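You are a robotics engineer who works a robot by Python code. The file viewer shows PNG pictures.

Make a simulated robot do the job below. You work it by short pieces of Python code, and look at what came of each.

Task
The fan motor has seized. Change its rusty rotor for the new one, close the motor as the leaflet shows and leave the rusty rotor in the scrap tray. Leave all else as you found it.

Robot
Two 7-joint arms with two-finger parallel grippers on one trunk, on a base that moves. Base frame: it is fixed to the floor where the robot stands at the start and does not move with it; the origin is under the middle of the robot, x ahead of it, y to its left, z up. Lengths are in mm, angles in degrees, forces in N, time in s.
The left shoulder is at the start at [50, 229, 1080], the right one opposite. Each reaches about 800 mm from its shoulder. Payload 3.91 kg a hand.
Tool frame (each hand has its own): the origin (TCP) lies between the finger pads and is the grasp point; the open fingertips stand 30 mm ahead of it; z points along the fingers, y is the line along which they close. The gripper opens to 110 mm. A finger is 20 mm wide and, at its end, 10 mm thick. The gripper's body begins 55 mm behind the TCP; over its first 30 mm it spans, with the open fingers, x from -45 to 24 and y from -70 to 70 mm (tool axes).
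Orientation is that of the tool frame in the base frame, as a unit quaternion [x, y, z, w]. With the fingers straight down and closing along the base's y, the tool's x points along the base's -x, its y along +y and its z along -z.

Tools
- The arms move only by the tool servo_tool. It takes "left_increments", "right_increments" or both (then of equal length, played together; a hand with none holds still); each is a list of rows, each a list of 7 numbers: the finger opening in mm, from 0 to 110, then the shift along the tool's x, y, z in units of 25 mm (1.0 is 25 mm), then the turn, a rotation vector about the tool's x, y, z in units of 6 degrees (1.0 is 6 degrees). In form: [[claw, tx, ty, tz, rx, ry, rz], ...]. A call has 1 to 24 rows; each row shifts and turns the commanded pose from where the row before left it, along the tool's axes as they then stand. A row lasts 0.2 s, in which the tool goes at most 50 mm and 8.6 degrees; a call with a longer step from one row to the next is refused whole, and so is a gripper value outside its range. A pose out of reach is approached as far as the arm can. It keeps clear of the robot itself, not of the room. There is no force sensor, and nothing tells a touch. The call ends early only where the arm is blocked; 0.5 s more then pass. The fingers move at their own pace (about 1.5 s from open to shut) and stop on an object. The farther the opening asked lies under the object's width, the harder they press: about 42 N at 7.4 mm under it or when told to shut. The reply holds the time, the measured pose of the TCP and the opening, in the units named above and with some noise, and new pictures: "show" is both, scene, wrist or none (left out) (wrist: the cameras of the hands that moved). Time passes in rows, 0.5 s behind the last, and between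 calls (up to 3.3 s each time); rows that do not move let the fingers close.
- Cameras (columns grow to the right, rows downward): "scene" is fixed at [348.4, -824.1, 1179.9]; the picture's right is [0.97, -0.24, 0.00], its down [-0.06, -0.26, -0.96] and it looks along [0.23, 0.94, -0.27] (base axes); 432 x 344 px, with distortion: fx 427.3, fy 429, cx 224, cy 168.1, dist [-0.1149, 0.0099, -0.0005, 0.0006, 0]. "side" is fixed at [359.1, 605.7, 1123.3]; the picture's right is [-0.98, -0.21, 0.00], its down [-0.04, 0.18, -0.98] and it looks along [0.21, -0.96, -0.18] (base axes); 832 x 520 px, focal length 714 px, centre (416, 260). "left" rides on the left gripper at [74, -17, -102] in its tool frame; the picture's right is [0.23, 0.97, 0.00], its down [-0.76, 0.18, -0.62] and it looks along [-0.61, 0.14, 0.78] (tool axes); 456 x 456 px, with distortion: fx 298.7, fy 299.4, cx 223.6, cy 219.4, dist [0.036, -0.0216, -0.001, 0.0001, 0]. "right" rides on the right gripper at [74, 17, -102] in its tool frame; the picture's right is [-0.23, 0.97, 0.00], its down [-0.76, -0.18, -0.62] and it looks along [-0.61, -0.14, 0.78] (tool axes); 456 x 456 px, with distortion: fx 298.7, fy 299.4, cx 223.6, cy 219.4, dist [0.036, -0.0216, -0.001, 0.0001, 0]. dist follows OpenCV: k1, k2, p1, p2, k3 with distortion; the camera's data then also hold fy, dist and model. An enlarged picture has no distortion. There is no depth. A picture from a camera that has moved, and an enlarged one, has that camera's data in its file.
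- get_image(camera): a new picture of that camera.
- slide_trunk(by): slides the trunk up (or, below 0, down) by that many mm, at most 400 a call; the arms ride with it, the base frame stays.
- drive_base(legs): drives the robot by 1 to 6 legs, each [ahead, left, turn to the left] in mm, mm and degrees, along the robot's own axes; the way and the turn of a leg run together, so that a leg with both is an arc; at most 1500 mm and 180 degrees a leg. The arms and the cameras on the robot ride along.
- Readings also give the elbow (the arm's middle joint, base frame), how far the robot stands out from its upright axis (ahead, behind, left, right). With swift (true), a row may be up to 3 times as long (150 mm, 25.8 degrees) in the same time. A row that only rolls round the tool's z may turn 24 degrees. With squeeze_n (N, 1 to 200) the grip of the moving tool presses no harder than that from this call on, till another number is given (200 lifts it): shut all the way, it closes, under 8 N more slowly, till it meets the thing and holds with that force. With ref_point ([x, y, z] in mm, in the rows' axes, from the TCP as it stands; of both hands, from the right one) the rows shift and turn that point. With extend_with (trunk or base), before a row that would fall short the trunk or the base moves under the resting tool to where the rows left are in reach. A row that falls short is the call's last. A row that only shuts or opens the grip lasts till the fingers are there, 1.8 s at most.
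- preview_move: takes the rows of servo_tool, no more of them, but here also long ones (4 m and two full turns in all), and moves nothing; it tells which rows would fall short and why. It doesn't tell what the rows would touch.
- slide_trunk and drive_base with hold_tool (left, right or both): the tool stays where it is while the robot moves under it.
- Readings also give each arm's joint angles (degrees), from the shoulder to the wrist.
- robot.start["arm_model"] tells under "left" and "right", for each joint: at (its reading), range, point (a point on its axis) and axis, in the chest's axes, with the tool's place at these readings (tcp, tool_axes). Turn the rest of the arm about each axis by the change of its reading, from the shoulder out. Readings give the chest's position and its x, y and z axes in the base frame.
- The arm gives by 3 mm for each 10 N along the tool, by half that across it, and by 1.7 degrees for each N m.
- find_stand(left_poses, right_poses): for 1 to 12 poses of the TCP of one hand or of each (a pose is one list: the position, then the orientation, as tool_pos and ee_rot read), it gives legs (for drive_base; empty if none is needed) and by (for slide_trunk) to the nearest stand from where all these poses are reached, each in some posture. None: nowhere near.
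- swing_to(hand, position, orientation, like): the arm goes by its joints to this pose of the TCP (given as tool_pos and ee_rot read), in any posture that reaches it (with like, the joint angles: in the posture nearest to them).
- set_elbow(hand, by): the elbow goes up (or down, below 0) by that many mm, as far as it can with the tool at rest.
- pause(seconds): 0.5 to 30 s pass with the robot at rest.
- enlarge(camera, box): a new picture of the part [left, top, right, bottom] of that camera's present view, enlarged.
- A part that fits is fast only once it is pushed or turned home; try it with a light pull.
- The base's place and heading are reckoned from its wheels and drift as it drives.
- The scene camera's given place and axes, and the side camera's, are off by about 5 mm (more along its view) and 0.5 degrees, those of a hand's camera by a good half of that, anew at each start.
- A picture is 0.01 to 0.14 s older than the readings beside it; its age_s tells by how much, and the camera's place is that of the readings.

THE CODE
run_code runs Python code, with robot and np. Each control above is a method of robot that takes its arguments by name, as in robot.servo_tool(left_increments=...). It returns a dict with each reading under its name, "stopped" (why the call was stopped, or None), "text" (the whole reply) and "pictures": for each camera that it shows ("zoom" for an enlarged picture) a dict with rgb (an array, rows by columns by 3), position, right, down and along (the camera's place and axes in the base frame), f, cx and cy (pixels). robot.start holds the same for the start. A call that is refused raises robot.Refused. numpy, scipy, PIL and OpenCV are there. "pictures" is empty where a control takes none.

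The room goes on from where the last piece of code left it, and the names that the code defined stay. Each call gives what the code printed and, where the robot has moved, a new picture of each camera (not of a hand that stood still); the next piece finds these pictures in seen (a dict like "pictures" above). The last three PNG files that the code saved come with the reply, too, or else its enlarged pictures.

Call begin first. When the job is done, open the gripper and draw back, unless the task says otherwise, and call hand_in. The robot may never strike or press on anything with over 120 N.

Request:
begin()

```text
The code runs in /workdir/runs/start0.
t: 0.0
left_tool_pos: [407.8, 82.8, 1105.4]
left_ee_rot: [-0.001, 1.0, 0.0, 0.001]
left_finger_gap: 109.8
left_joint angles: [109.5, 25.9, -74.9, 94.8, -69.2, 111.1, -104.8]
left_elbow: [319.4, 346.8, 1180.1]
right_tool_pos: [382.1, -317.0, 1060.4]
right_ee_rot: [0.0, 1.0, 0.001, 0.0]
right_finger_gap: 110.2
right_joint angles: [-16.3, 128.0, 28.8, 109.8, -53.2, 84.9, -146.8]
right_elbow: [123.0, -468.7, 1266.8]
trunk travel left (down, up): [-300.0, 203.0]
robot x, y, heading: [3.3, -0.8, 0.1]
stands out: [453.0, 295.0, 413.0, 542.0]
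chest position: [-0.2, 0.1, 1080.2]
chest axes: [[1.0, 0.0, 0.0], [0.0, 1.0, 0.0], [0.0, 0.0, 1.0]]
at 0 s; pictures: scene, right, left, side
```

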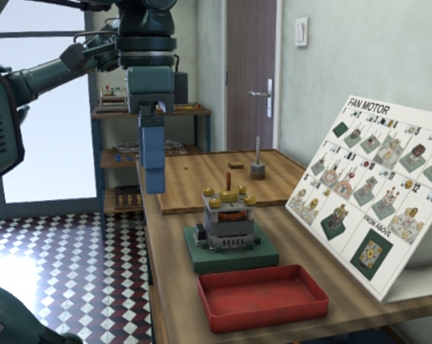

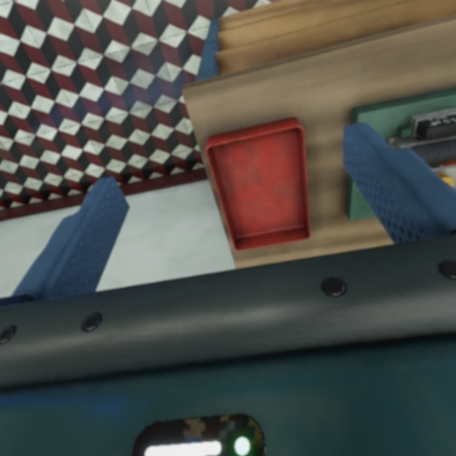

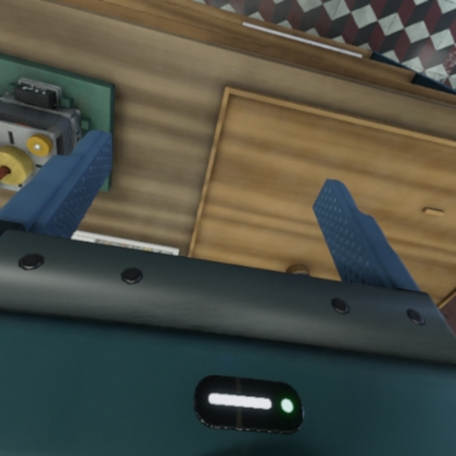

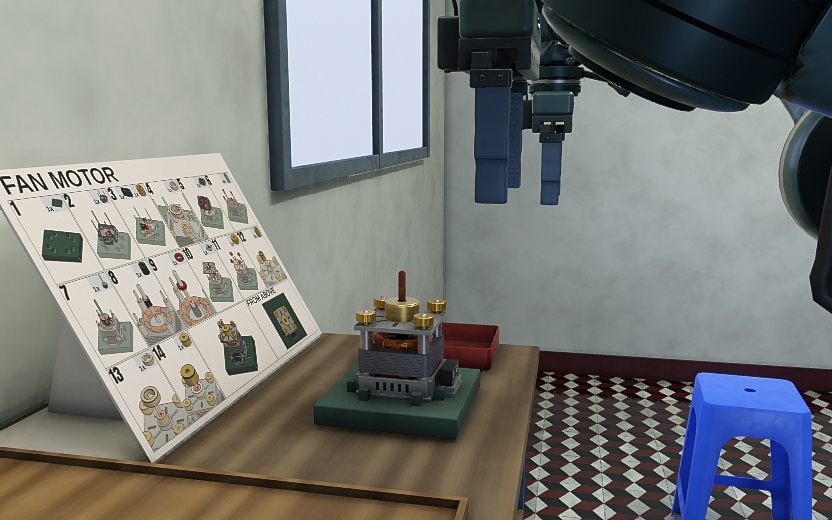

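```python
import cv2
from PIL import Image
def save(name,p):
    Image.fromarray(p['rgb'] if isinstance(p,dict) else p).save(name)
r=robot.enlarge(camera='side',box=[0,140,330,470]); print(r['text']); save('a.png',r['pictures']['zoom'])
r=robot.enlarge(camera='side',box=[300,260,500,450]); save('b.png',r['pictures']['zoom'])
r=robot.enlarge(camera='scene',box=[280,80,432,310]); save('c.png',r['pictures']['zoom'])
print(robot.start.keys()); print(robot.start['arm_model'])
```

```text
1.58 times; it has an f, cx and cy of its own
dict_keys(['stopped', 'text', 't', 'left_tool_pos', 'left_ee_rot', 'left_finger_gap', 'left_joint angles', 'left_elbow', 'right_tool_pos', 'right_ee_rot', 'right_finger_gap', 'right_joint angles', 'right_elbow', 'trunk travel left (down, up)', 'robot x, y, heading', 'stands out', 'chest position', 'chest axes', 'pictures', 'arm_model'])
{'left': {'at': [109.46, 25.92, -74.92, 94.82, -69.23, 111.05, -104.77], 'range': [[-66.0, 170.0], [-23.0, 147.0], [-147.0, 147.0], [2.0, 144.0], [-164.0, 164.0], [-115.0, 115.0], [-172.0, 172.0]], 'point': [[50.0, 164.6, 0.0], [50.0, 229.0, 0.0], [128.9, 269.7, 27.9], [319.1, 347.2, 100.6], [359.5, 267.8, 141.7], [408.2, 83.8, 215.1], [408.2, 83.8, 160.1]], 'axis': [[0.0, -1.0, 0.0], [-0.3332, 0.0, 0.9429], [-0.848, -0.4372, -0.2996], [0.429, -0.2341, -0.8725], [-0.2389, 0.9021, -0.3594], [0.9667, 0.256, 0.0001], [-0.0002, 0.0002, 1.0]], 'slides': [False, False, False, False, False, False, False], 'tcp': [408.2, 83.7, 25.1], 'tool_axes': [[-1.0, -0.0011, -0.0001], [-0.0011, 1.0, -0.0002], [0.0002, -0.0002, -1.0]]}, 'right': {'at': [-16.33, 127.98, 28.77, 109.78, -53.23, 84.86, -146.84], 'range': [[-66.0, 170.0], [-23.0, 147.0], [-147.0, 147.0], [2.0, 144.0], [-164.0, 164.0], [-115.0, 115.0], [-172.0, 172.0]], 'point':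 [[50.0, -164.6, 0.0], [50.0, -229.0, 0.0], [66.1, -302.3, 54.9], [122.6, -467.4, 185.4], [212.3, -427.9, 188.8], [382.3, -316.6, 170.6], [382.3, -316.6, 115.6]], 'axis': [[0.0, -1.0, 0.0], [-0.9597, 0.0, 0.2811], [0.173, -0.7882, 0.5906], [-0.2676, 0.5395, 0.7983], [0.8334, 0.5454, -0.0892], [-0.5475, 0.8368, 0.0008], [-0.0001, 0.0009, -1.0]], 'slides': [False, False, False, False, False, False, False], 'tcp': [382.2, -316.5, -19.4], 'tool_axes': [[-1.0, -0.0006, 0.0001], [-0.0006, 1.0, 0.0009], [-0.0001, 0.0009, -1.0]]}}
at 0 s; pictures: a.png, b.png, c.png
```

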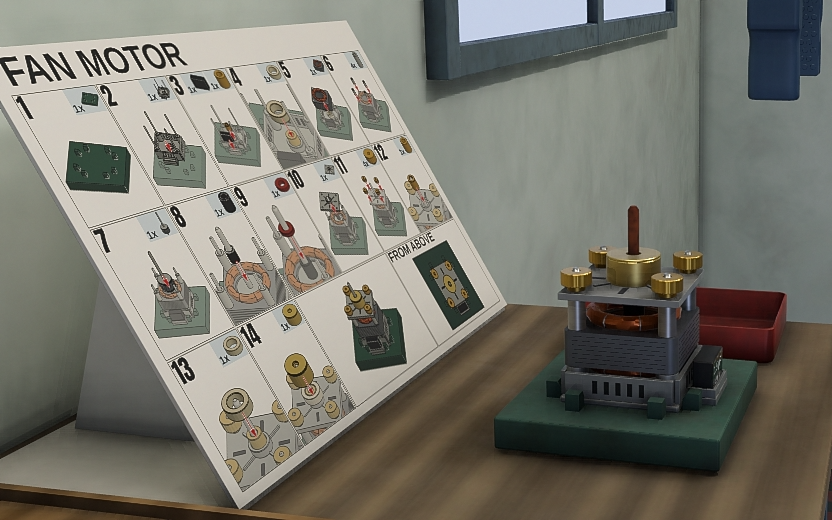

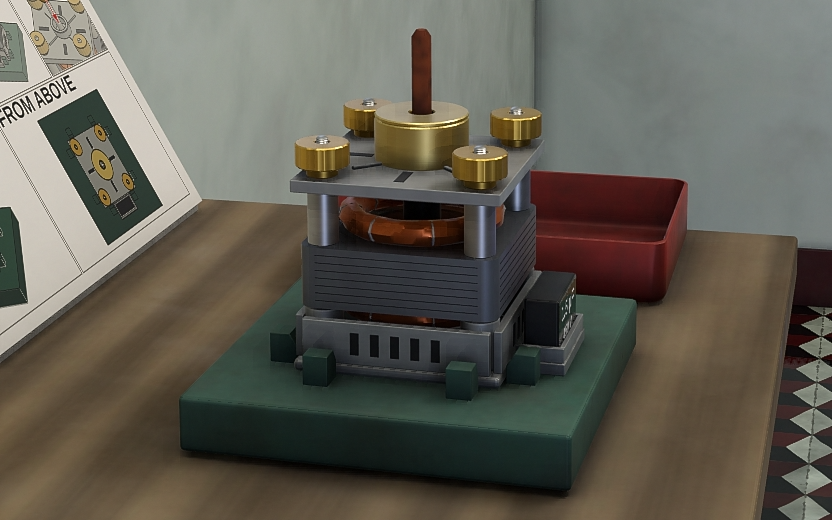

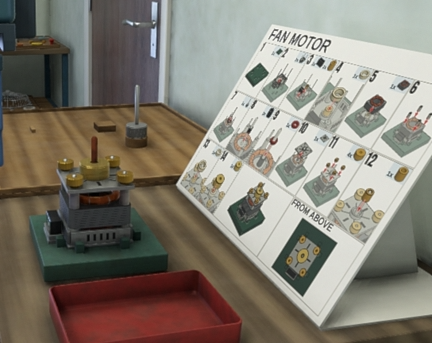

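```python
r=robot.enlarge(camera='side',box=[0,180,150,274]); print(r['text']); save('a.png',r['pictures']['zoom'])
r=robot.enlarge(camera='side',box=[130,165,270,252]); save('b.png',r['pictures']['zoom'])
r=robot.enlarge(camera='side',box=[50,255,210,360]); save('c.png',r['pictures']['zoom'])
```

```text
5.53 times; it has an f, cx and cy of its own
at 0 s; pictures: a.png, b.png, c.png
```

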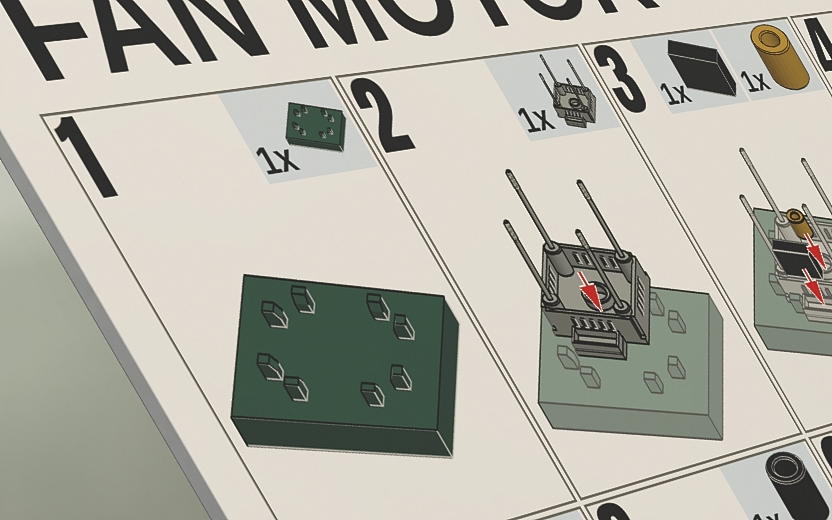

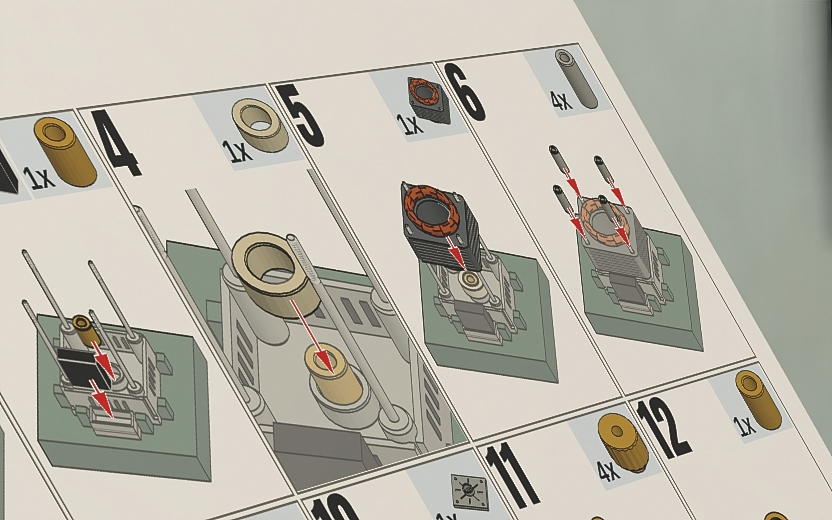

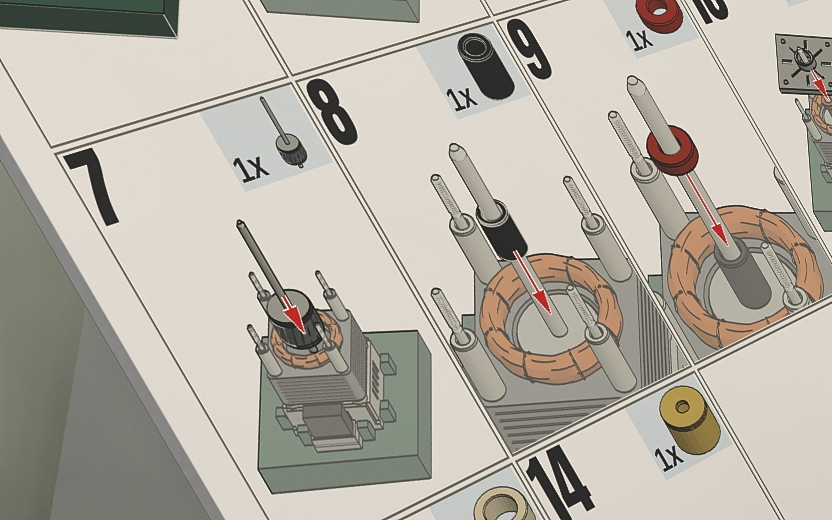

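```python
r=robot.enlarge(camera='side',box=[160,225,300,320]); print(r['text']); save('a.png',r['pictures']['zoom'])
r=robot.enlarge(camera='side',box=[90,325,260,460]); save('b.png',r['pictures']['zoom'])
r=robot.enlarge(camera='side',box=[190,285,330,385]); save('c.png',r['pictures']['zoom'])
```

```text
5.47 times; it has an f, cx and cy of its own
at 0 s; pictures: a.png, b.png, c.png
```

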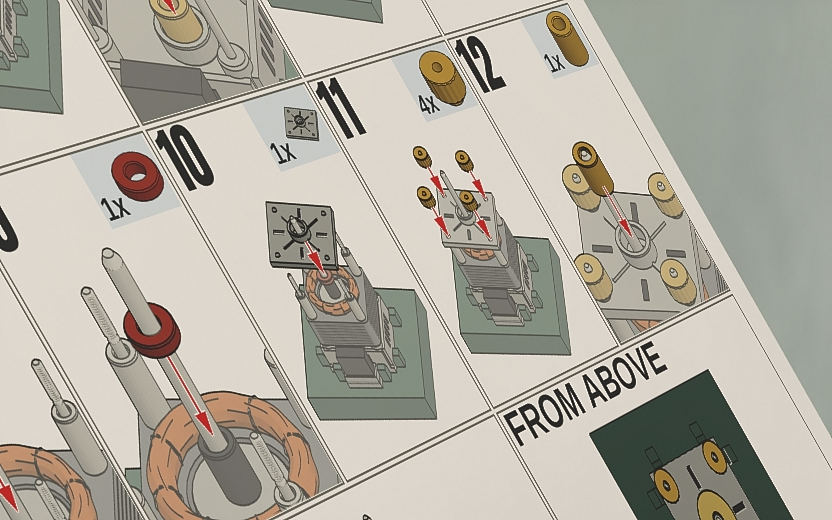

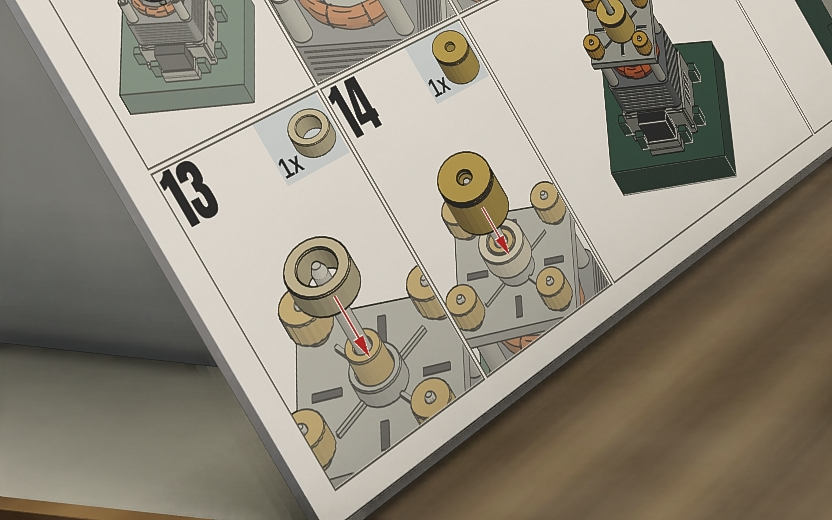

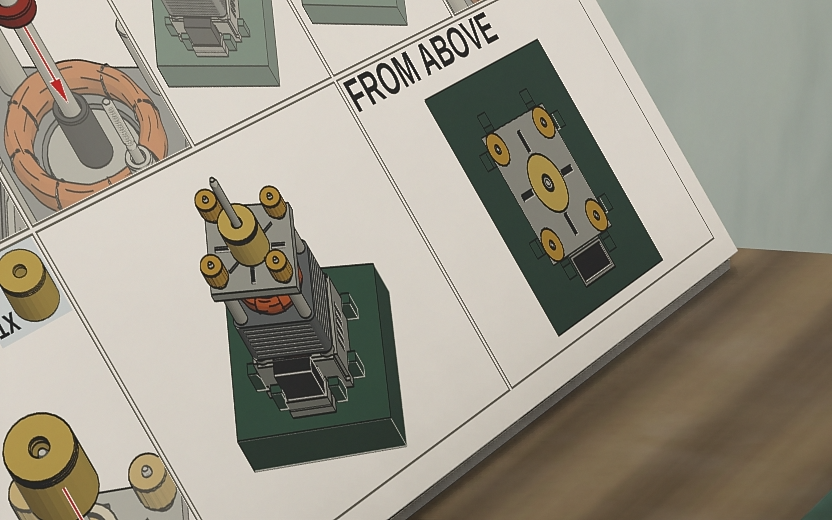

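```python
import time
from scipy.spatial.transform import Rotation as Rot
for k,v in robot.start['pictures'].items(): print(k,{a:(b if a!='rgb' else b.shape) for a,b in v.items()})
r=robot.enlarge(camera='scene',box=[160,120,300,215]); save('a.png',r['pictures']['zoom']); print({a:(b if a!='rgb' else b.shape) for a,b in r['pictures']['zoom'].items()})
r=robot.enlarge(camera='scene',box=[175,165,290,280]); save('b.png',r['pictures']['zoom'])
r=robot.enlarge(camera='side',box=[335,262,465,362]); save('c.png',r['pictures']['zoom'])
```

```text
scene {'position': array([ 348.4, -824.1, 1179.9]), 'right': array([ 0.9716, -0.2366,  0.    ]), 'down': array([-0.0634, -0.2605, -0.9634]), 'along': array([ 0.2279,  0.936 , -0.2682]), 'f': 427.3, 'cx': 224.0, 'cy': 168.1, 'fy': 429.0, 'dist': array([-0.1149,  0.0099, -0.0005,  0.0006,  0.    ]), 'model': 'radial', 'age_s': 0.104, 'rgb': (344, 432, 3)}
right {'position': array([ 308.6, -300. , 1162. ]), 'right': array([0.2261, 0.9741, 0.    ]), 'down': array([ 0.7622, -0.1769,  0.6227]), 'along': array([ 0.6066, -0.1408, -0.7825]), 'f': 298.7, 'cx': 223.6, 'cy': 219.4, 'fy': 299.4, 'dist': array([ 0.036 , -0.0216, -0.001 ,  0.0001,  0.    ]), 'model': 'radial', 'age_s': 0.022, 'rgb': (456, 456, 3)}
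left {'position': array([ 336.5,   65.7, 1207.5]), 'right': array([-2.283e-01,  9.736e-01,  3.000e-04]), 'down': array([0.7621, 0.1785, 0.6224]), 'along': array([ 0.6059,  0.1423, -0.7828]), 'f': 298.7, 'cx': 223.6, 'cy': 219.4, 'fy': 299.4, 'dist': array([ 0.036 , -0.0216, -0.001 ,  0.0001,  0.    ]), 'model': 'radial', 'age_s': 0.049, 'rgb': (456, 456, 3)}
side {'position': array([ 359.1,  605.7, 1123.3]), 'right': array([-0.9778, -0.2095,  0.    ]), 'down': array([-0.0381,  0.1781, -0.9833]), 'along': array([ 0.206 , -0.9615, -0.1821]), 'f': 714.3, 'cx': 416.0, 'cy': 260.0, 'age_s': 0.099, 'rgb': (520, 832, 3)}
{'position': array([ 348.4, -824.1, 1179.9]), 'right': array([ 0.9716, -0.2366,  0.    ]), 'down': array([-0.0634, -0.2605, -0.9634]), 'along': array([ 0.2279,  0.936 , -0.2682]), 'f': 1312.6, 'cx': 197.4, 'cy': 173.3, 'age_s': 0.104, 'rgb': (343, 432, 3)}
at 0 s; pictures: a.png, b.png, c.png
```

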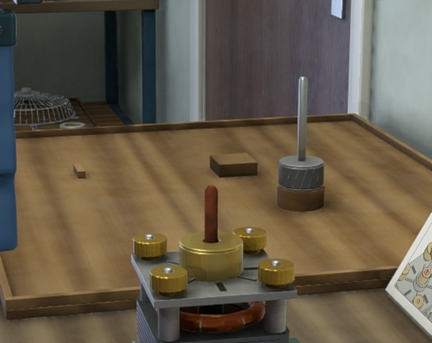

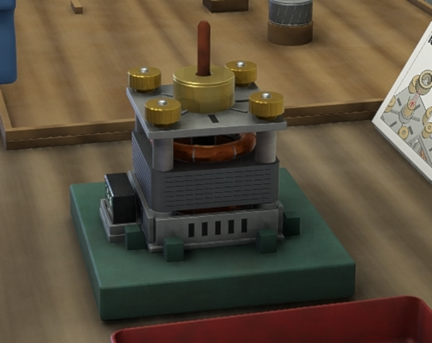

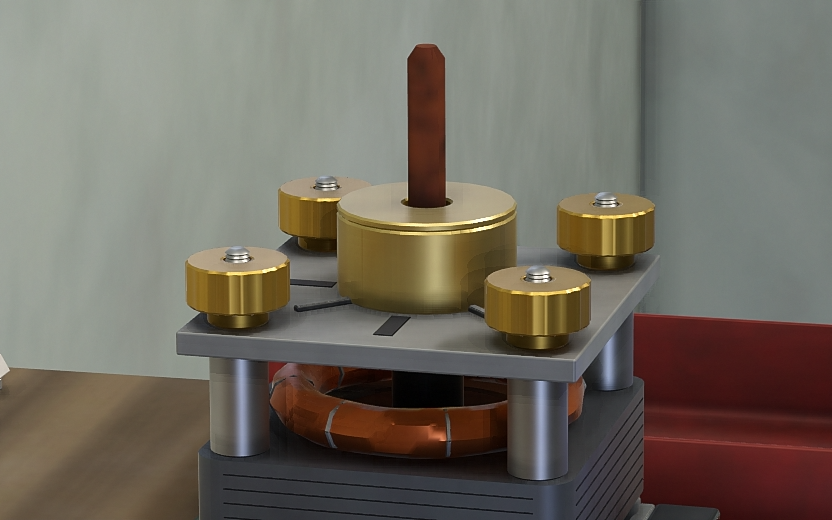

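```python
def camK(p):
    return np.array([[p['f'],0,p['cx']],[0,p.get('fy',p['f']),p['cy']],[0,0,1.]])
def camR(p):
    M=np.array([p['right'],p['down'],p['along']],float)
    U,S,Vt=np.linalg.svd(M); return U@Vt
def ray(p,u,v):
    d=p.get('dist')
    if d is not None:
        xy=cv2.undistortPoints(np.array([[[u,v]]],float),camK(p),np.array(d,float))[0,0]
    else: xy=np.array([(u-p['cx'])/p['f'],(v-p['cy'])/p.get('fy',p['f'])])
    w=camR(p).T@np.array([xy[0],xy[1],1.]); return np.array(p['position'],float),w/np.linalg.norm(w)
def proj(p,X):
    X=np.atleast_2d(np.array(X,float)); c=(X-p['position'])@camR(p).T
    d=p.get('dist'); d=np.zeros(5) if d is None else np.array(d,float)
    return cv2.projectPoints(c,np.zeros(3),np.zeros(3),camK(p),d)[0].reshape(-1,2).squeeze()
def tri(*obs):
    A=np.zeros((3,3));b=np.zeros(3);rs=[]
    for p,u,v in obs:
        o,w=ray(p,u,v);P=np.eye(3)-np.outer(w,w);A+=P;b+=P@o;rs.append((o,P))
    X=np.linalg.solve(A,b)
    return X.round(1),[round(float(np.linalg.norm(P@(X-o))),2) for o,P in rs]
def onz(p,u,v,z):
    o,w=ray(p,u,v); return (o+w*(z-o[2])/w[2]).round(1)
def zoom(cam,box,name=None):
    p=robot.enlarge(camera=cam,box=[float(b) for b in box])['pictures']['zoom']
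    if name: save(name,p)
    return p
zA=zoom('scene',[160,120,300,215]); zB=zoom('scene',[175,165,290,280]); zC=zoom('side',[335,262,465,362]); zD=zoom('side',[300,260,500,450])
print('tip',tri((zB,203.5,21),(zC,426,45)))
print('nut -x +y',tri((zB,144,68),(zC,538,269)))
print('nut +x +y',tri((zB,241,61),(zC,236,249)))
print('nut +x -y',tri((zB,266,93),(zC,326,179)))
print('nut -x -y',tri((zB,162,98),(zC,605,195)))
print('base top -x+y',tri((zB,70,184),(zD,572,437)))
print('base top -x-y',tri((zB,99,290),(zD,637,300)))
sc=robot.start['pictures']['scene']
```

```text
tip (array([ 528.8, -121.5,  972.1]), [1.96, 1.96])
nut -x +y (array([498.9, -90.4, 934.7]), [1.87, 1.87])
nut +x +y (array([561.1, -91.1, 935. ]), [1.88, 1.88])
nut +x -y (array([ 558.7, -153.2,  935. ]), [1.94, 1.94])
nut -x -y (array([ 496.8, -150.5,  935.7]), [1.57, 1.57])
base top -x+y (array([456.5, -46.5, 842.1]), [1.41, 1.41])
base top -x-y (array([ 451. , -196.3,  842.5]), [2.0, 2.0])
at 0 s; pictures: 015_zoom.png, 016_zoom.png, 017_zoom.png
```

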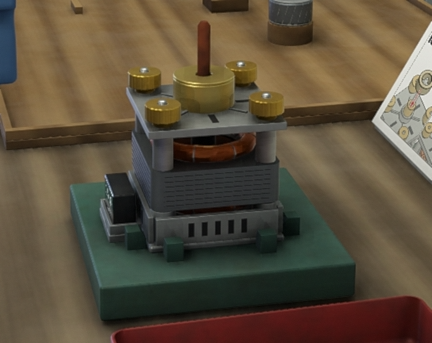

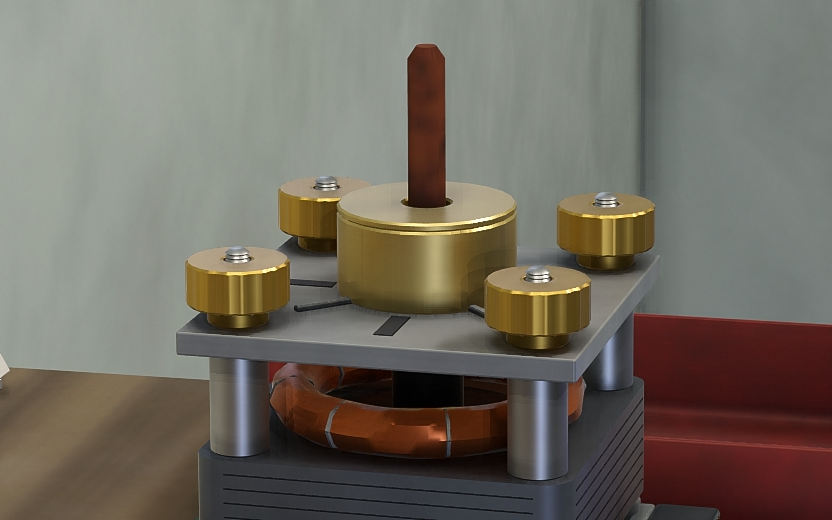

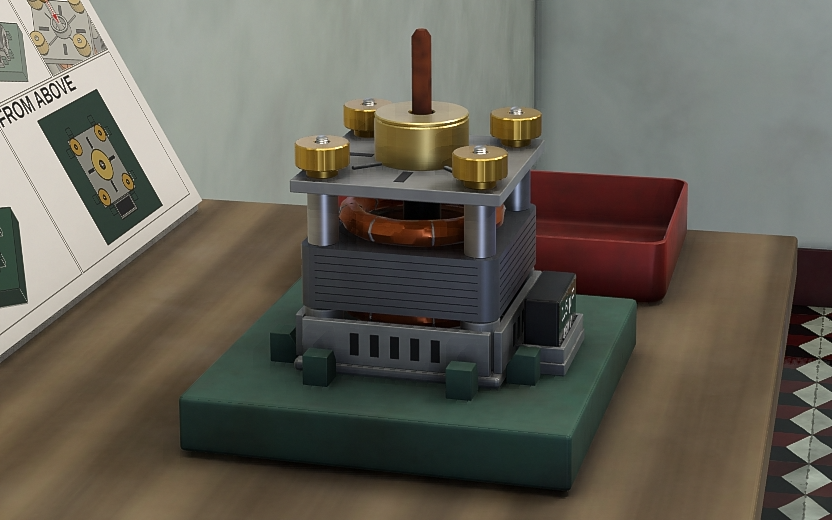

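```python
last={}
def upd(r):
    for k,v in r.items():
        if k not in('pictures','text'): last[k]=v
    return r
upd(robot.start)
def pose(h,r=None):
    r=r or last
    return np.array(r[h+'_tool_pos'],float),Rot.from_quat(r[h+'_ee_rot']).as_matrix()
for i in range(6):
    r=upd(robot.pause(seconds=0.5))
    print(r['t'],r['left_tool_pos'],r['left_ee_rot'],r['right_tool_pos'],r['right_ee_rot'],r['robot x, y, heading'],r['left_joint angles'])
    for h in('left','right'):
        g=robot.get_image(camera=h); p=g['pictures'][h]; P,R=pose(h)
        print('   ',h,p['position'],(R.T@(p['position']-P)).round(1),p['along'])
print(g['text'],g.keys()); print(r['text'])
```

```text
0.5 [407.8, 82.8, 1105.3] [0.0, 1.0, 0.0, 0.001] [382.2, -316.9, 1060.4] [0.0, 1.0, 0.001, 0.0] [3.3, -0.8, 0.1] [109.5, 25.9, -74.9, 94.8, -69.2, 111.1, -104.8]
    left [ 336.4   65.7 1207.4] [  71.2  -17.1 -102.2] [ 0.6057  0.1422 -0.783 ]
    right [ 308.6 -300.  1162. ] [  73.6   17.1 -101.6] [ 0.6066 -0.1408 -0.7825]
1.0 [407.8, 82.8, 1105.3] [-0.001, 1.0, 0.0, 0.001] [382.1, -316.9, 1060.4] [0.0, 1.0, 0.0, 0.0] [3.3, -0.8, 0.1] [109.5, 25.9, -74.9, 94.8, -69.2, 111.1, -104.8]
    left [ 336.5   65.7 1207.5] [  71.1  -17.  -102.3] [ 0.6058  0.1423 -0.7829]
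    right [ 308.6 -300.  1162. ] [  73.5   16.9 -101.6] [ 0.6066 -0.1409 -0.7825]
1.5 [407.8, 82.8, 1105.4] [-0.001, 1.0, 0.0, 0.001] [382.1, -316.9, 1060.4] [0.0, 1.0, 0.001, 0.0] [3.3, -0.8, 0.1] [109.5, 25.9, -74.9, 94.8, -69.2, 111.1, -104.8]
    left [ 336.4   65.7 1207.5] [  71.2  -17.  -102.2] [ 0.6059  0.1423 -0.7828]
    right [ 308.6 -300.  1162. ] [  73.5   17.1 -101.6] [ 0.6066 -0.1408 -0.7825]
2.0 [407.8, 82.8, 1105.4] [-0.001, 1.0, 0.0, 0.001] [382.1, -316.9, 1060.4] [0.0, 1.0, 0.001, 0.0] [3.3, -0.8, 0.1] [109.5, 25.9, -74.9, 94.8, -69.2, 111.1, -104.8]
    left [ 336.5   65.7 1207.5] [  71.1  -17.  -102.2] [ 0.6058  0.1423 -0.7828]
    right [ 308.6 -300.  1162. ] [  73.5   17.1 -101.6] [ 0.6066 -0.1408 -0.7825]
2.5 [407.8, 82.8, 1105.3] [-0.001, 1.0, 0.0, 0.001] [382.1, -316.9, 1060.4] [0.0, 1.0, 0.001, 0.0] [3.3, -0.8, 0.1] [109.5, 25.9, -74.9, 94.8, -69.2, 111.1, -104.8]
    left [ 336.5   65.7 1207.5] [  71.1  -17.  -102.3] [ 0.6058  0.1423 -0.7828]
    right [ 308.6 -300.  1162. ] [  73.5   17.1 -101.6] [ 0.6066 -0.1408 -0.7825]
3.1 [407.8, 82.8, 1105.4] [-0.001, 1.0, 0.0, 0.001] [382.1, -316.9, 1060.4] [0.0, 1.0, 0.001, 0.0] [3.3, -0.8, 0.1] [109.5, 25.9, -74.9, 94.8, -69.2, 111.1, -104.8]
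    left [ 336.5   65.7 1207.5] [  71.1  -17.  -102.2] [ 0.6058  0.1423 -0.7828]
    right [ 308.6 -300.  1162. ] [  73.5   17.1 -101.6] [ 0.6066 -0.1408 -0.7825]
taken dict_keys(['stopped', 'text', 'taken', 'pictures'])
t: 3.1
left_tool_pos: [407.8, 82.8, 1105.4]
left_ee_rot: [-0.001, 1.0, 0.0, 0.001]
left_finger_gap: 109.8
left_joint angles: [109.5, 25.9, -74.9, 94.8, -69.2, 111.1, -104.8]
left_elbow: [319.4, 346.8, 1180.1]
right_tool_pos: [382.1, -316.9, 1060.4]
right_ee_rot: [0.0, 1.0, 0.001, 0.0]
right_finger_gap: 110.2
right_joint angles: [-16.3, 128.0, 28.8, 109.8, -53.2, 84.9, -146.8]
right_elbow: [123.0, -468.7, 1266.8]
trunk travel left (down, up): [-300.0, 203.0]
robot x, y, heading: [3.3, -0.8, 0.1]
stands out: [453.0, 295.0, 413.0, 542.0]
chest position: [-0.2, 0.1, 1080.2]
chest axes: [[1.0, 0.0, 0.0], [0.0, 1.0, 0.0], [0.0, 0.0, 1.0]]
at 3 s; pictures: scene, side
```

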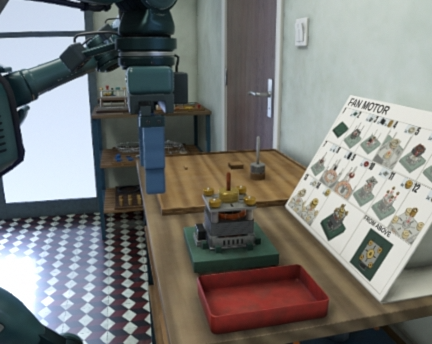

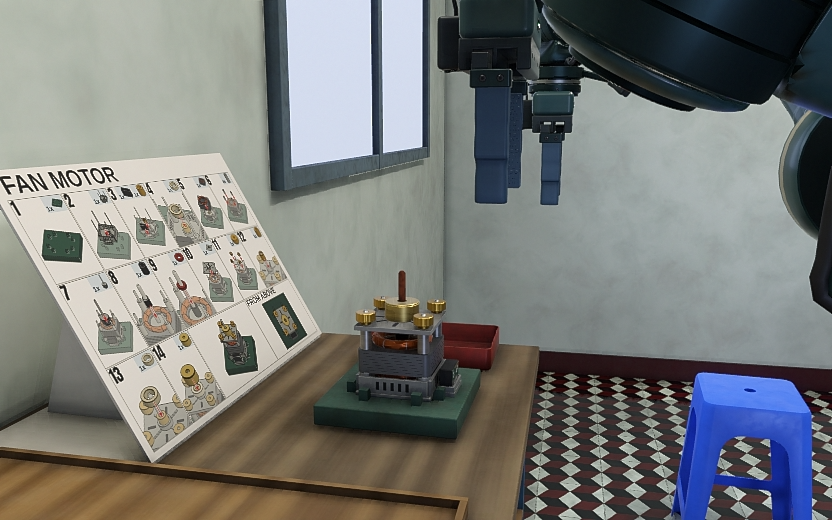

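```python
RD=np.array([[-1,0,0],[0,1,0],[0,0,-1.]])
def Rz(a): return Rot.from_euler('z',a,degrees=True).as_matrix()
def Ry(a): return Rot.from_euler('y',a,degrees=True).as_matrix()
def Rx(a): return Rot.from_euler('x',a,degrees=True).as_matrix()
def down(yaw=0): return Rz(yaw)@RD
grip={'left':110.,'right':110.}
def mkrows(P0,R0,P1,R1,g,step=25.,rstep=7.,n=None):
    P1=np.array(P1,float); rv=Rot.from_matrix(R0.T@R1).as_rotvec(); ang=np.degrees(np.linalg.norm(rv))
    if ang>1 and abs(rv[2])/np.linalg.norm(rv)>0.99999 and np.linalg.norm(P1-P0)<1e-6: rstep=max(rstep,rstep)
    if n is None: n=max(1,int(np.ceil(np.linalg.norm(P1-P0)/step)),int(np.ceil(ang/rstep)))
    rows=[];R=R0.copy();dR=Rot.from_rotvec(rv/n).as_matrix()
    for i in range(n):
        t=R.T@((P1-P0)/n)/25.; rows.append([float(g)]+[float(x) for x in t]+[float(x) for x in np.degrees(rv/n)/6]); R=R@dR
    return rows
def play(h,rows,**kw):
    r=None
    for i in range(0,len(rows),24):
        r=upd(robot.servo_tool(**{h+'_increments':rows[i:i+24]},**kw))
        if r['stopped']: print('STOPPED',r['stopped']); break
    return r
def show(h):
    P,R=pose(h); e=Rot.from_matrix(R@RD.T).as_euler('zyx',degrees=True)
    print(h,P,'yaw,py,rx',e.round(2),'gap',last[h+'_finger_gap'],'q',last[h+'_joint angles'],'el',last[h+'_elbow'],'chest',last['chest position'])
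def goto(h,P=None,R=None,g=None,step=25.,rstep=7.,quiet=False,**kw):
    P0,R0=pose(h)
    if P is None:P=P0
    if R is None:R=R0
    if g is not None: grip[h]=float(g)
    r=play(h,mkrows(P0,R0,P,R,grip[h],step,rstep),**kw)
    if not quiet: show(h)
    return r
def snap(c,name=None):
    p=robot.get_image(camera=c)['pictures'][c]
    if name: save(name,p)
    return p
r=goto('left',[520,230,1120],down(0)); print(r['text'])
L1=snap('left')
```

```text
left [ 520.6  232.5 1116.8] yaw,py,rx [ 0.    0.   -0.11] gap 109.8 q [119.5, 34.6, -96.5, 69.9, -70.3, 107.9, -142.9] el [282.6, 387.3, 1209.1] chest [-0.2, 0.1, 1080.4]
t: 5.1
left_tool_pos: [520.6, 232.5, 1116.8]
left_ee_rot: [0.0, 1.0, -0.001, 0.0]
left_finger_gap: 109.8
left_joint angles: [119.5, 34.6, -96.5, 69.9, -70.3, 107.9, -142.9]
left_elbow: [282.6, 387.3, 1209.1]
right_tool_pos: [382.1, -317.0, 1060.4]
right_ee_rot: [0.0, 1.0, 0.001, 0.0]
right_finger_gap: 110.2
right_joint angles: [-16.3, 128.0, 28.8, 109.8, -53.2, 84.8, -146.8]
right_elbow: [122.7, -465.3, 1266.2]
left joints allow a turn about the tool's z of: [30.0, -330.0]
trunk travel left (down, up): [-300.0, 203.0]
robot x, y, heading: [3.3, -0.8, 0.1]
stands out: [568.0, 295.0, 454.0, 542.0]
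chest position: [-0.2, 0.1, 1080.4]
chest axes: [[1.0, 0.0, 0.0], [0.0, 1.0, 0.0001], [0.0, -0.0001, 1.0]]
at 5 s; pictures: scene, left, side
```

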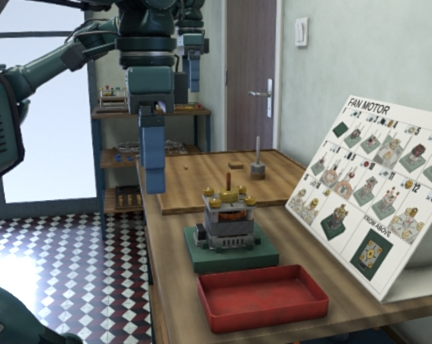

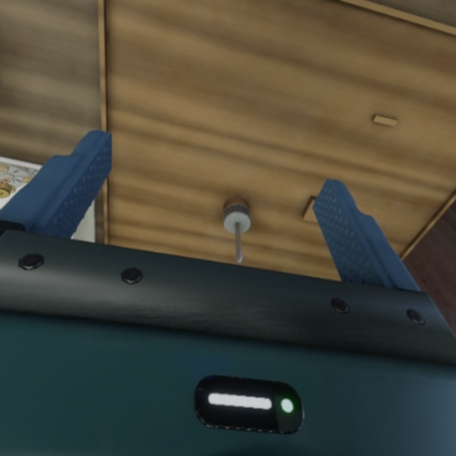

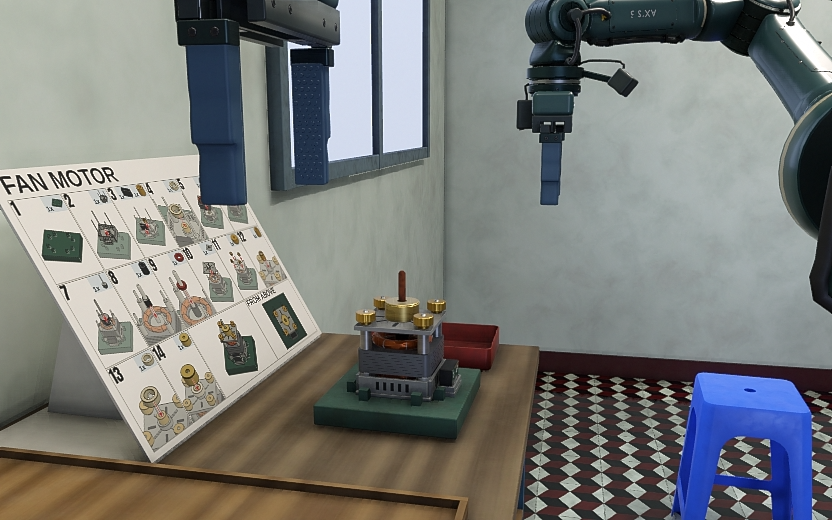

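```python
z1=zoom('left',[190,170,350,280],'a.png'); z2=zoom('left',[340,80,420,160],'b.png')
print('rotor tip',tri((L1,239.5,261),(zA,303,77)))
print('strip',tri((L1,385,120),(zA,79,170)))
r=upd(robot.pause(seconds=1)); show('left')
goto('left',[520,230,1120],down(0))
goto('left',[520,230,1120],down(0))
```

```text
rotor tip (array([723.1, 300.6, 943.8]), [1.76, 1.76])
strip (array([539. , 455.3, 825.5]), [3.05, 3.05])
left [ 520.5  232.5 1117.1] yaw,py,rx [ 0.11 -0.11  0.  ] gap 109.8 q [119.5, 34.6, -96.5, 69.9, -70.4, 107.9, -142.8] el [283.4, 388.2, 1211.0] chest [-0.2, 0.1, 1080.4]
left [ 519.5  229.7 1122.2] yaw,py,rx [ 0.11 -0.11  0.  ] gap 109.8 q [119.8, 34.1, -96.3, 69.7, -70.2, 108.3, -142.5] el [283.0, 385.7, 1210.6] chest [-0.2, 0.1, 1080.4]
left [ 520.9  229.  1120.5] yaw,py,rx [-0.34  0.23  0.12] gap 109.8 q [119.6, 33.8, -96.3, 69.1, -70.1, 108.6, -143.2] el [283.7, 385.1, 1212.3] chest [-0.2, 0.1, 1080.4]
at 7 s; pictures: scene, left, side, a.png, b.png
```

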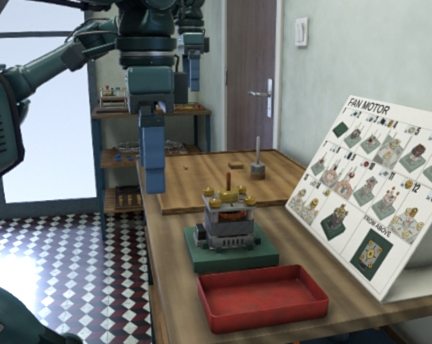

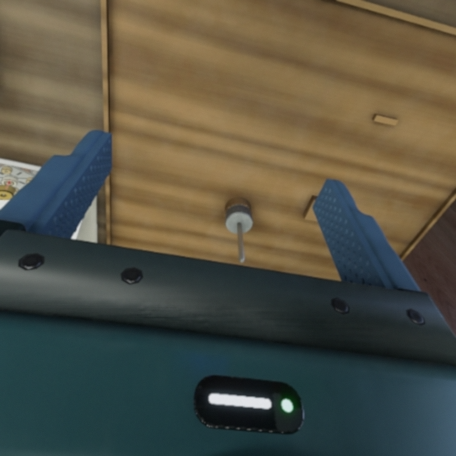

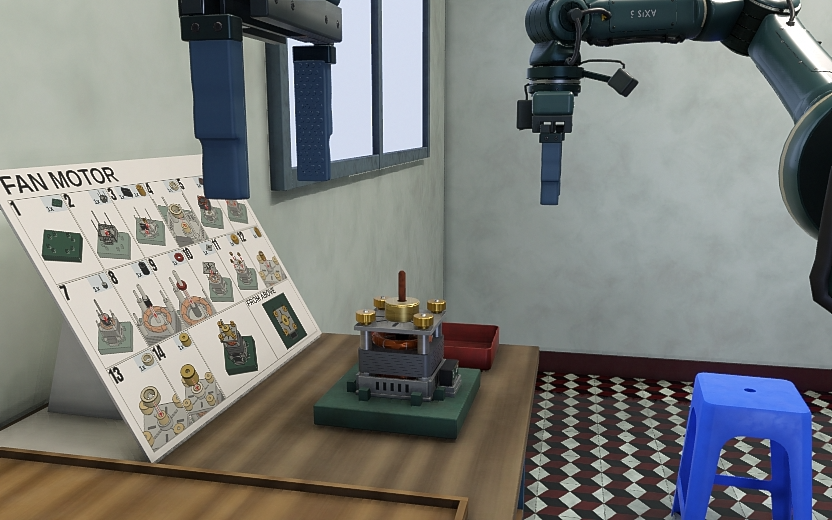

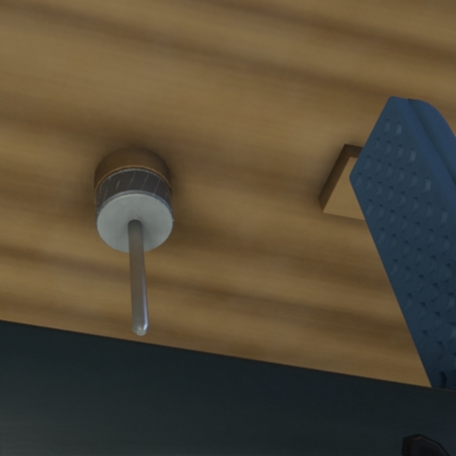

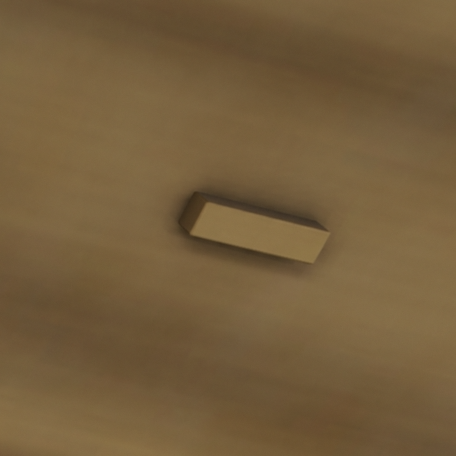

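```python
def rel(h,d,n=1,hold=0,rot=(0,0,0),**kw):
    P,R=pose(h); t=R.T@np.array(d,float)/25/n; w=R.T@np.array(rot,float)/6/n
    rows=[[grip[h],*map(float,t),*map(float,w)]]*n+[[grip[h],0,0,0,0,0,0]]*hold
    return play(h,rows,**kw)
def eul(h):
    return Rot.from_matrix(pose(h)[1]@RD.T).as_euler('zyx',degrees=True).round(2)
P0=pose('left')[0]
for d in [(0,0,0),(0,0,0),(1,0,0),(1,0,0),(1,0,0),(-1,0,0),(-1,0,0),(-1,0,0),(0,1,0),(0,1,0),(0,-1,0),(0,-1,0),(0,0,-1),(0,0,-1),(0,0,-1),(0,0,1),(0,0,1),(0,0,1),(0,0,-20),(0,0,0),(0,0,20),(0,0,0)]:
    rel('left',d); print(d,(pose('left')[0]-P0).round(1),eul('left'),last['left_elbow'],last['t'])
```

```text
(0, 0, 0) [ 0.1  0.  -0.3] [-0.11  0.23  0.  ] [283.7, 385.1, 1212.3] 7.6
(0, 0, 0) [ 0.1  0.  -0.3] [-0.11  0.23  0.  ] [283.7, 385.1, 1212.3] 7.9
(1, 0, 0) [ 1.3 -0.7 -0.1] [-0.11  0.23  0.  ] [283.7, 385.1, 1212.3] 8.4
(1, 0, 0) [ 2.5  0.6 -0.1] [-0.11  0.23  0.  ] [285.5, 383.8, 1210.5] 8.9
(1, 0, 0) [2.  0.2 0.1] [-0.11  0.23  0.  ] [288.0, 381.3, 1209.2] 9.4
(-1, 0, 0) [ 1.8 -1.1 -0.1] [-0.11  0.23  0.  ] [287.3, 383.2, 1209.1] 9.9
(-1, 0, 0) [ 1.3 -0.8  0.4] [-0.11  0.23  0.  ] [285.4, 383.7, 1210.6] 10.7
(-1, 0, 0) [-0.2  0.2 -1.9] [-0.23  0.23  0.  ] [285.0, 383.9, 1211.3] 11.1
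(0, 1, 0) [-0.6  1.5 -1.4] [-0.11  0.23  0.  ] [284.9, 385.5, 1209.4] 11.6
(0, 1, 0) [-0.2  1.6 -1.4] [-0.11  0.23  0.  ] [286.0, 385.8, 1209.9] 12.3
(0, -1, 0) [-0.3  1.6 -1.2] [-0.11  0.23  0.  ] [286.0, 385.8, 1209.9] 12.5
(0, -1, 0) [-0.5  0.6 -1.3] [-0.11  0.23  0.  ] [286.0, 385.8, 1209.9] 12.9
(0, 0, -1) [ 0.9 -0.2 -1.2] [-0.23  0.23  0.  ] [286.0, 385.8, 1209.9] 13.4
(0, 0, -1) [-0.6 -0.1 -2.6] [-0.11  0.23  0.  ] [286.3, 385.7, 1210.2] 13.9
(0, 0, -1) [-1.  -0.5 -4.1] [-0.11  0.23  0.  ] [286.3, 385.7, 1210.2] 14.4
(0, 0, 1) [-0.3 -0.3 -2.8] [-0.11  0.23  0.  ] [286.3, 385.7, 1210.2] 14.9
(0, 0, 1) [-0.6 -0.4 -2. ] [-0.11  0.23  0.  ] [284.1, 385.6, 1210.9] 15.4
(0, 0, 1) [ 0.4 -0.1 -1.9] [-0.11  0.23  0.  ] [285.9, 385.2, 1207.3] 16.0
(0, 0, -20) [ -1.1   0.  -18.8] [-0.11  0.23  0.  ] [284.6, 390.6, 1206.3] 16.7
(0, 0, 0) [ -1.    0.2 -18.8] [-0.11  0.23  0.  ] [284.6, 390.6, 1206.3] 16.9
(0, 0, 20) [-0.2  0.1  0.2] [-0.11  0.23  0.  ] [283.9, 382.3, 1213.5] 17.6
(0, 0, 0) [-0.2 -0.3  0.2] [-0.11  0.23  0.  ] [283.9, 382.3, 1213.5] 17.9
at 18 s; pictures: scene, side
```

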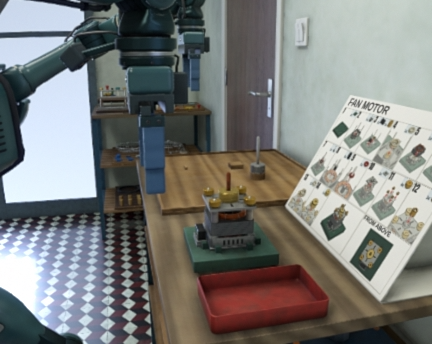

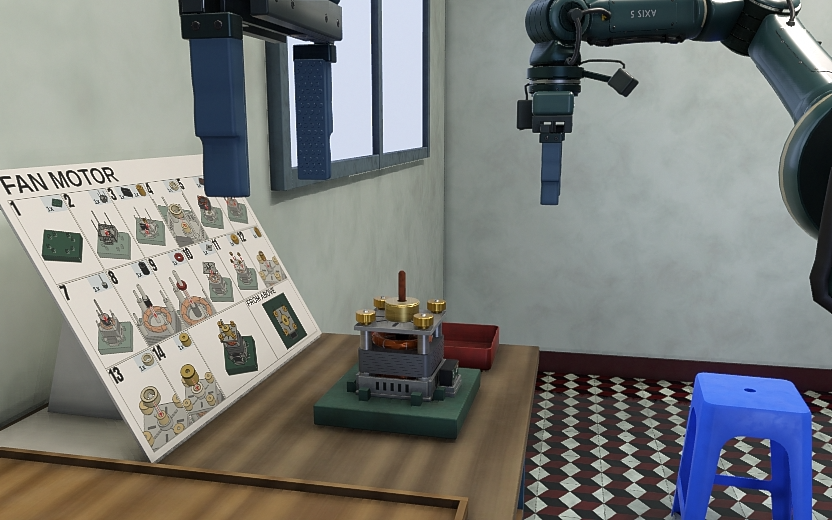

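```python
def fine(h,P,R=None,tol=0.45,n=10,w=(1,1,0.7),gain=0.6,quiet=False):
    P=np.array(P,float)
    for i in range(n):
        P0,R0=pose(h); e=P-P0
        er=np.zeros(3) if R is None else np.degrees(Rot.from_matrix(R@R0.T).as_rotvec())
        if np.linalg.norm(e*np.array(w))<tol and np.linalg.norm(er)<0.3: break
        if np.linalg.norm(er)<0.2: er*=0
        rel(h,e*gain,rot=er*0.7,hold=1)
    if not quiet: print('fine',i,end=' '); show(h)
zf=zoom('side',[160,0,360,220],'a.png')
goto('left',[400,260,1150],down(0))
goto('right',[480,-200,1060],down(0))
goto('right',[529,-121,1030],down(0))
fine('right',[529,-121,1030],down(0))
R1=snap('right'); zR1=zoom('right',[130,40,330,240],'b.png')
```

```text
left [ 399.7  260.3 1150.2] yaw,py,rx [-0.23  0.   -0.  ] gap 109.8 q [135.0, 50.9, -101.5, 96.5, -58.8, 110.0, -131.9] el [204.3, 457.0, 1227.1] chest [-0.1, 0.1, 1080.7]
right [ 479.2 -197.9 1059.4] yaw,py,rx [ 0.    0.11 -0.  ] gap 110.2 q [-45.9, 145.6, 56.5, 89.1, -54.7, 86.6, -137.2] el [246.5, -390.1, 1256.3] chest [-0.5, -0.1, 1078.6]
right [ 499.5 -166.2 1046.8] yaw,py,rx [-0.11 -0.    0.11] gap 110.2 q [-66.4, 146.7, 83.4, 83.7, -71.1, 98.5, -129.3] el [299.3, -385.6, 1187.7] chest [-1.3, -0.7, 1079.4]
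fine 9 right [ 502.4 -162.  1041. ] yaw,py,rx [ 0.12 -0.92  0.57] gap 110.2 q [-66.6, 146.7, 82.9, 84.6, -71.5, 96.7, -128.8] el [298.1, -381.8, 1185.1] chest [-0.8, -0.5, 1079.3]
at 26 s; pictures: scene, right, left, side, a.png, b.png
```

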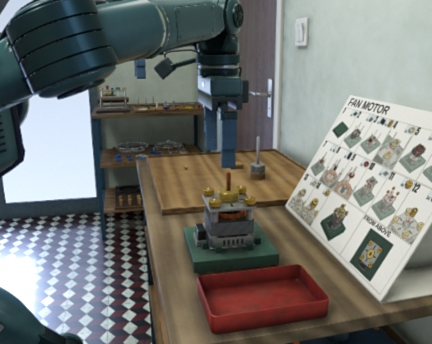

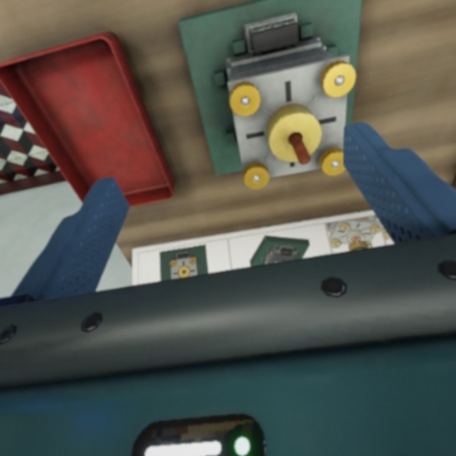

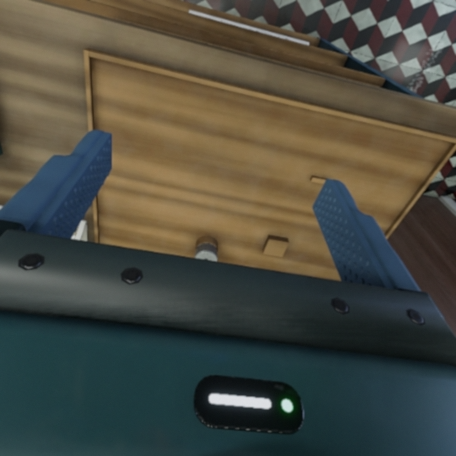

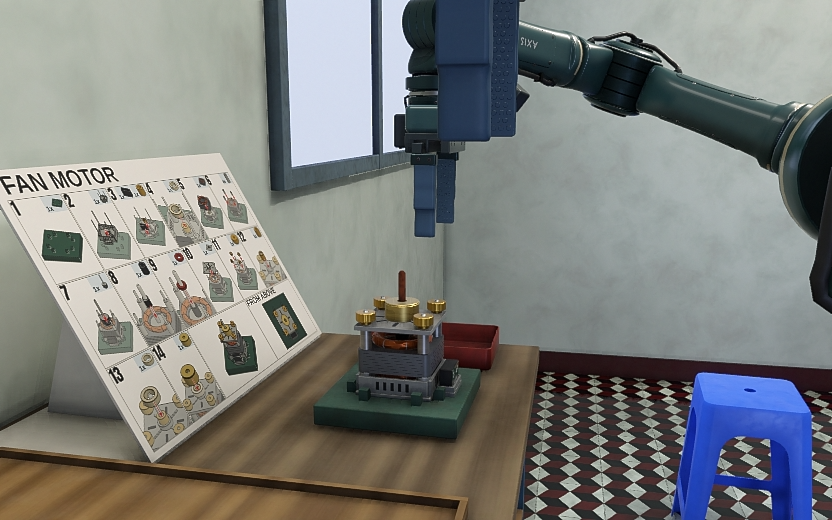

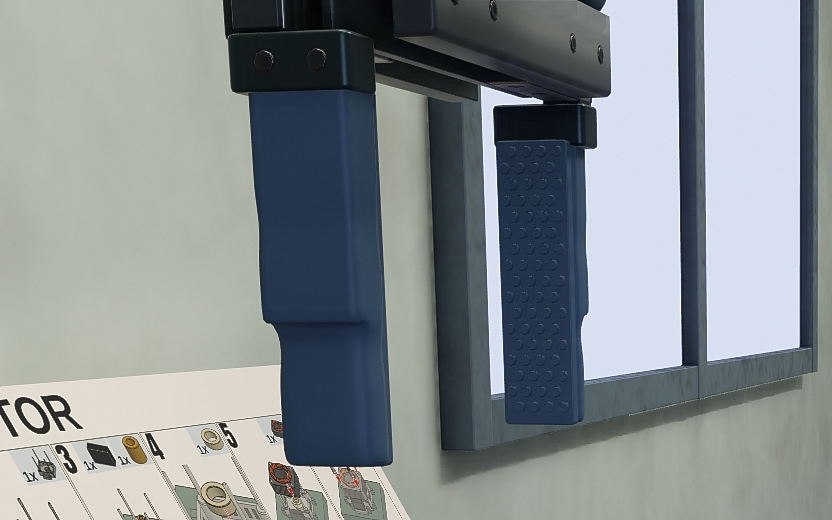

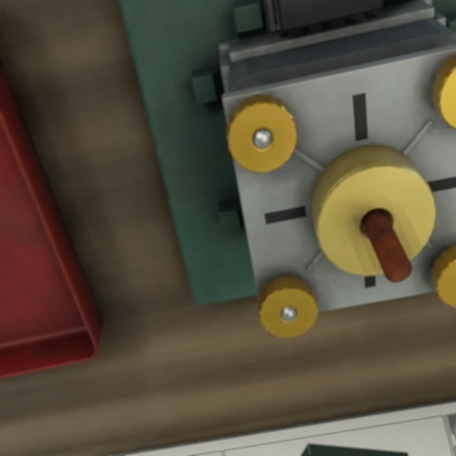

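```python
AM=robot.start['arm_model']
def fk(h,q,chest=None):
    m=AM[h]; T=np.eye(4); pts=[]
    for i in range(7):
        a=np.array(m['axis'][i]);a=a/np.linalg.norm(a);p=np.array(m['point'][i])
        pts.append((T@np.r_[p,1])[:3])
        Ri=Rot.from_rotvec(a*np.radians(q[i]-m['at'][i])).as_matrix();Ti=np.eye(4);Ti[:3,:3]=Ri;Ti[:3,3]=p-Ri@p;T=T@Ti
    c=np.array(last['chest position'] if chest is None else chest)
    return (T@np.r_[m['tcp'],1])[:3]+c,T[:3,:3]@np.array(m['tool_axes']).T,np.array(pts)+c
from scipy.optimize import least_squares
def ik(h,P,R,q0,chest=None,wq=0.01):
    rg=np.array(AM[h]['range']);q0=np.clip(q0,rg[:,0]+1,rg[:,1]-1)
    def f(q):
        p,r,_=fk(h,q,chest);return np.r_[p-P,np.degrees(Rot.from_matrix(r@R.T).as_rotvec())*3,wq*(q-q0)]
    s=least_squares(f,q0,bounds=(rg[:,0],rg[:,1]));return s.x,np.linalg.norm(s.fun[:6])
for h in('left','right'): print(fk(h,last[h+'_joint angles'])[0].round(1),pose(h)[0])
rng=np.random.default_rng(0); rg=np.array(AM['right']['range']); sols=[]
for i in range(40):
    q,e=ik('right',np.array([529,-121,1030]),down(0),rng.uniform(rg[:,0],rg[:,1]))
    if e<1: sols.append((np.min(np.minimum(q-rg[:,0],rg[:,1]-q)[:6]),q,fk('right',q)[2][3]))
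for m,q,el in sorted(sols,key=lambda s:-s[0]): print(round(m),q.round(0),el.round(0))
print(robot.preview_move(right_increments=mkrows(*pose('right'),[529,-121,1030],down(0),110))['text'])
```

```text
[ 399.3  260.  1148.8] [ 399.9  260.3 1150.1]
[ 500.8 -161.7 1040.8] [ 502.4 -162.  1041. ]
19 [ 111.   24.  -98.   74.  -71.   96. -130.] [ 322. -336. 1183.]
19 [ 111.   24.  -98.   74.  -72.   96. -130.] [ 323. -336. 1181.]
18 [ 110.   24.  -96.   74.  -73.   97. -130.] [ 324. -337. 1176.]
16 [108.  24. -93.  74. 105. -99.  51.] [ 326. -337. 1169.]
11 [ 103.   24.  -84.   74.  -82.  104. -128.] [ 333. -337. 1146.]
9 [ 100.   24.  -80.   74.   95. -106.   52.] [ 336. -335. 1135.]
4 [  95.   22.  -71.   74.  -91.  111. -128.] [ 341. -330. 1113.]
0 [  91.   21.  -65.   74.   84. -115.   52.] [ 345. -323. 1095.]
0 [  91.   21.  -65.   74.   84. -115.   52.] [ 345. -323. 1095.]
0 [  91.   21.  -65.   74.   84. -115.   52.] [ 345. -323. 1095.]
0 [  91.   21.  -65.   74.   84. -115.   52.] [ 345. -323. 1095.]
0 [  91.   21.  -65.   74.   84. -115.   52.] [ 345. -323. 1095.]
right hand would fall short: row 1, 2, 3 (row 1: joint 1, 2 at its end (1 is at the shoulder); short by 16.0 mm and 0.0 degrees; another posture of the arm reaches the last pose; with extend_with the robot looks for a place from which the rows are in reach)
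at 26 s; pictures: scene, side
```

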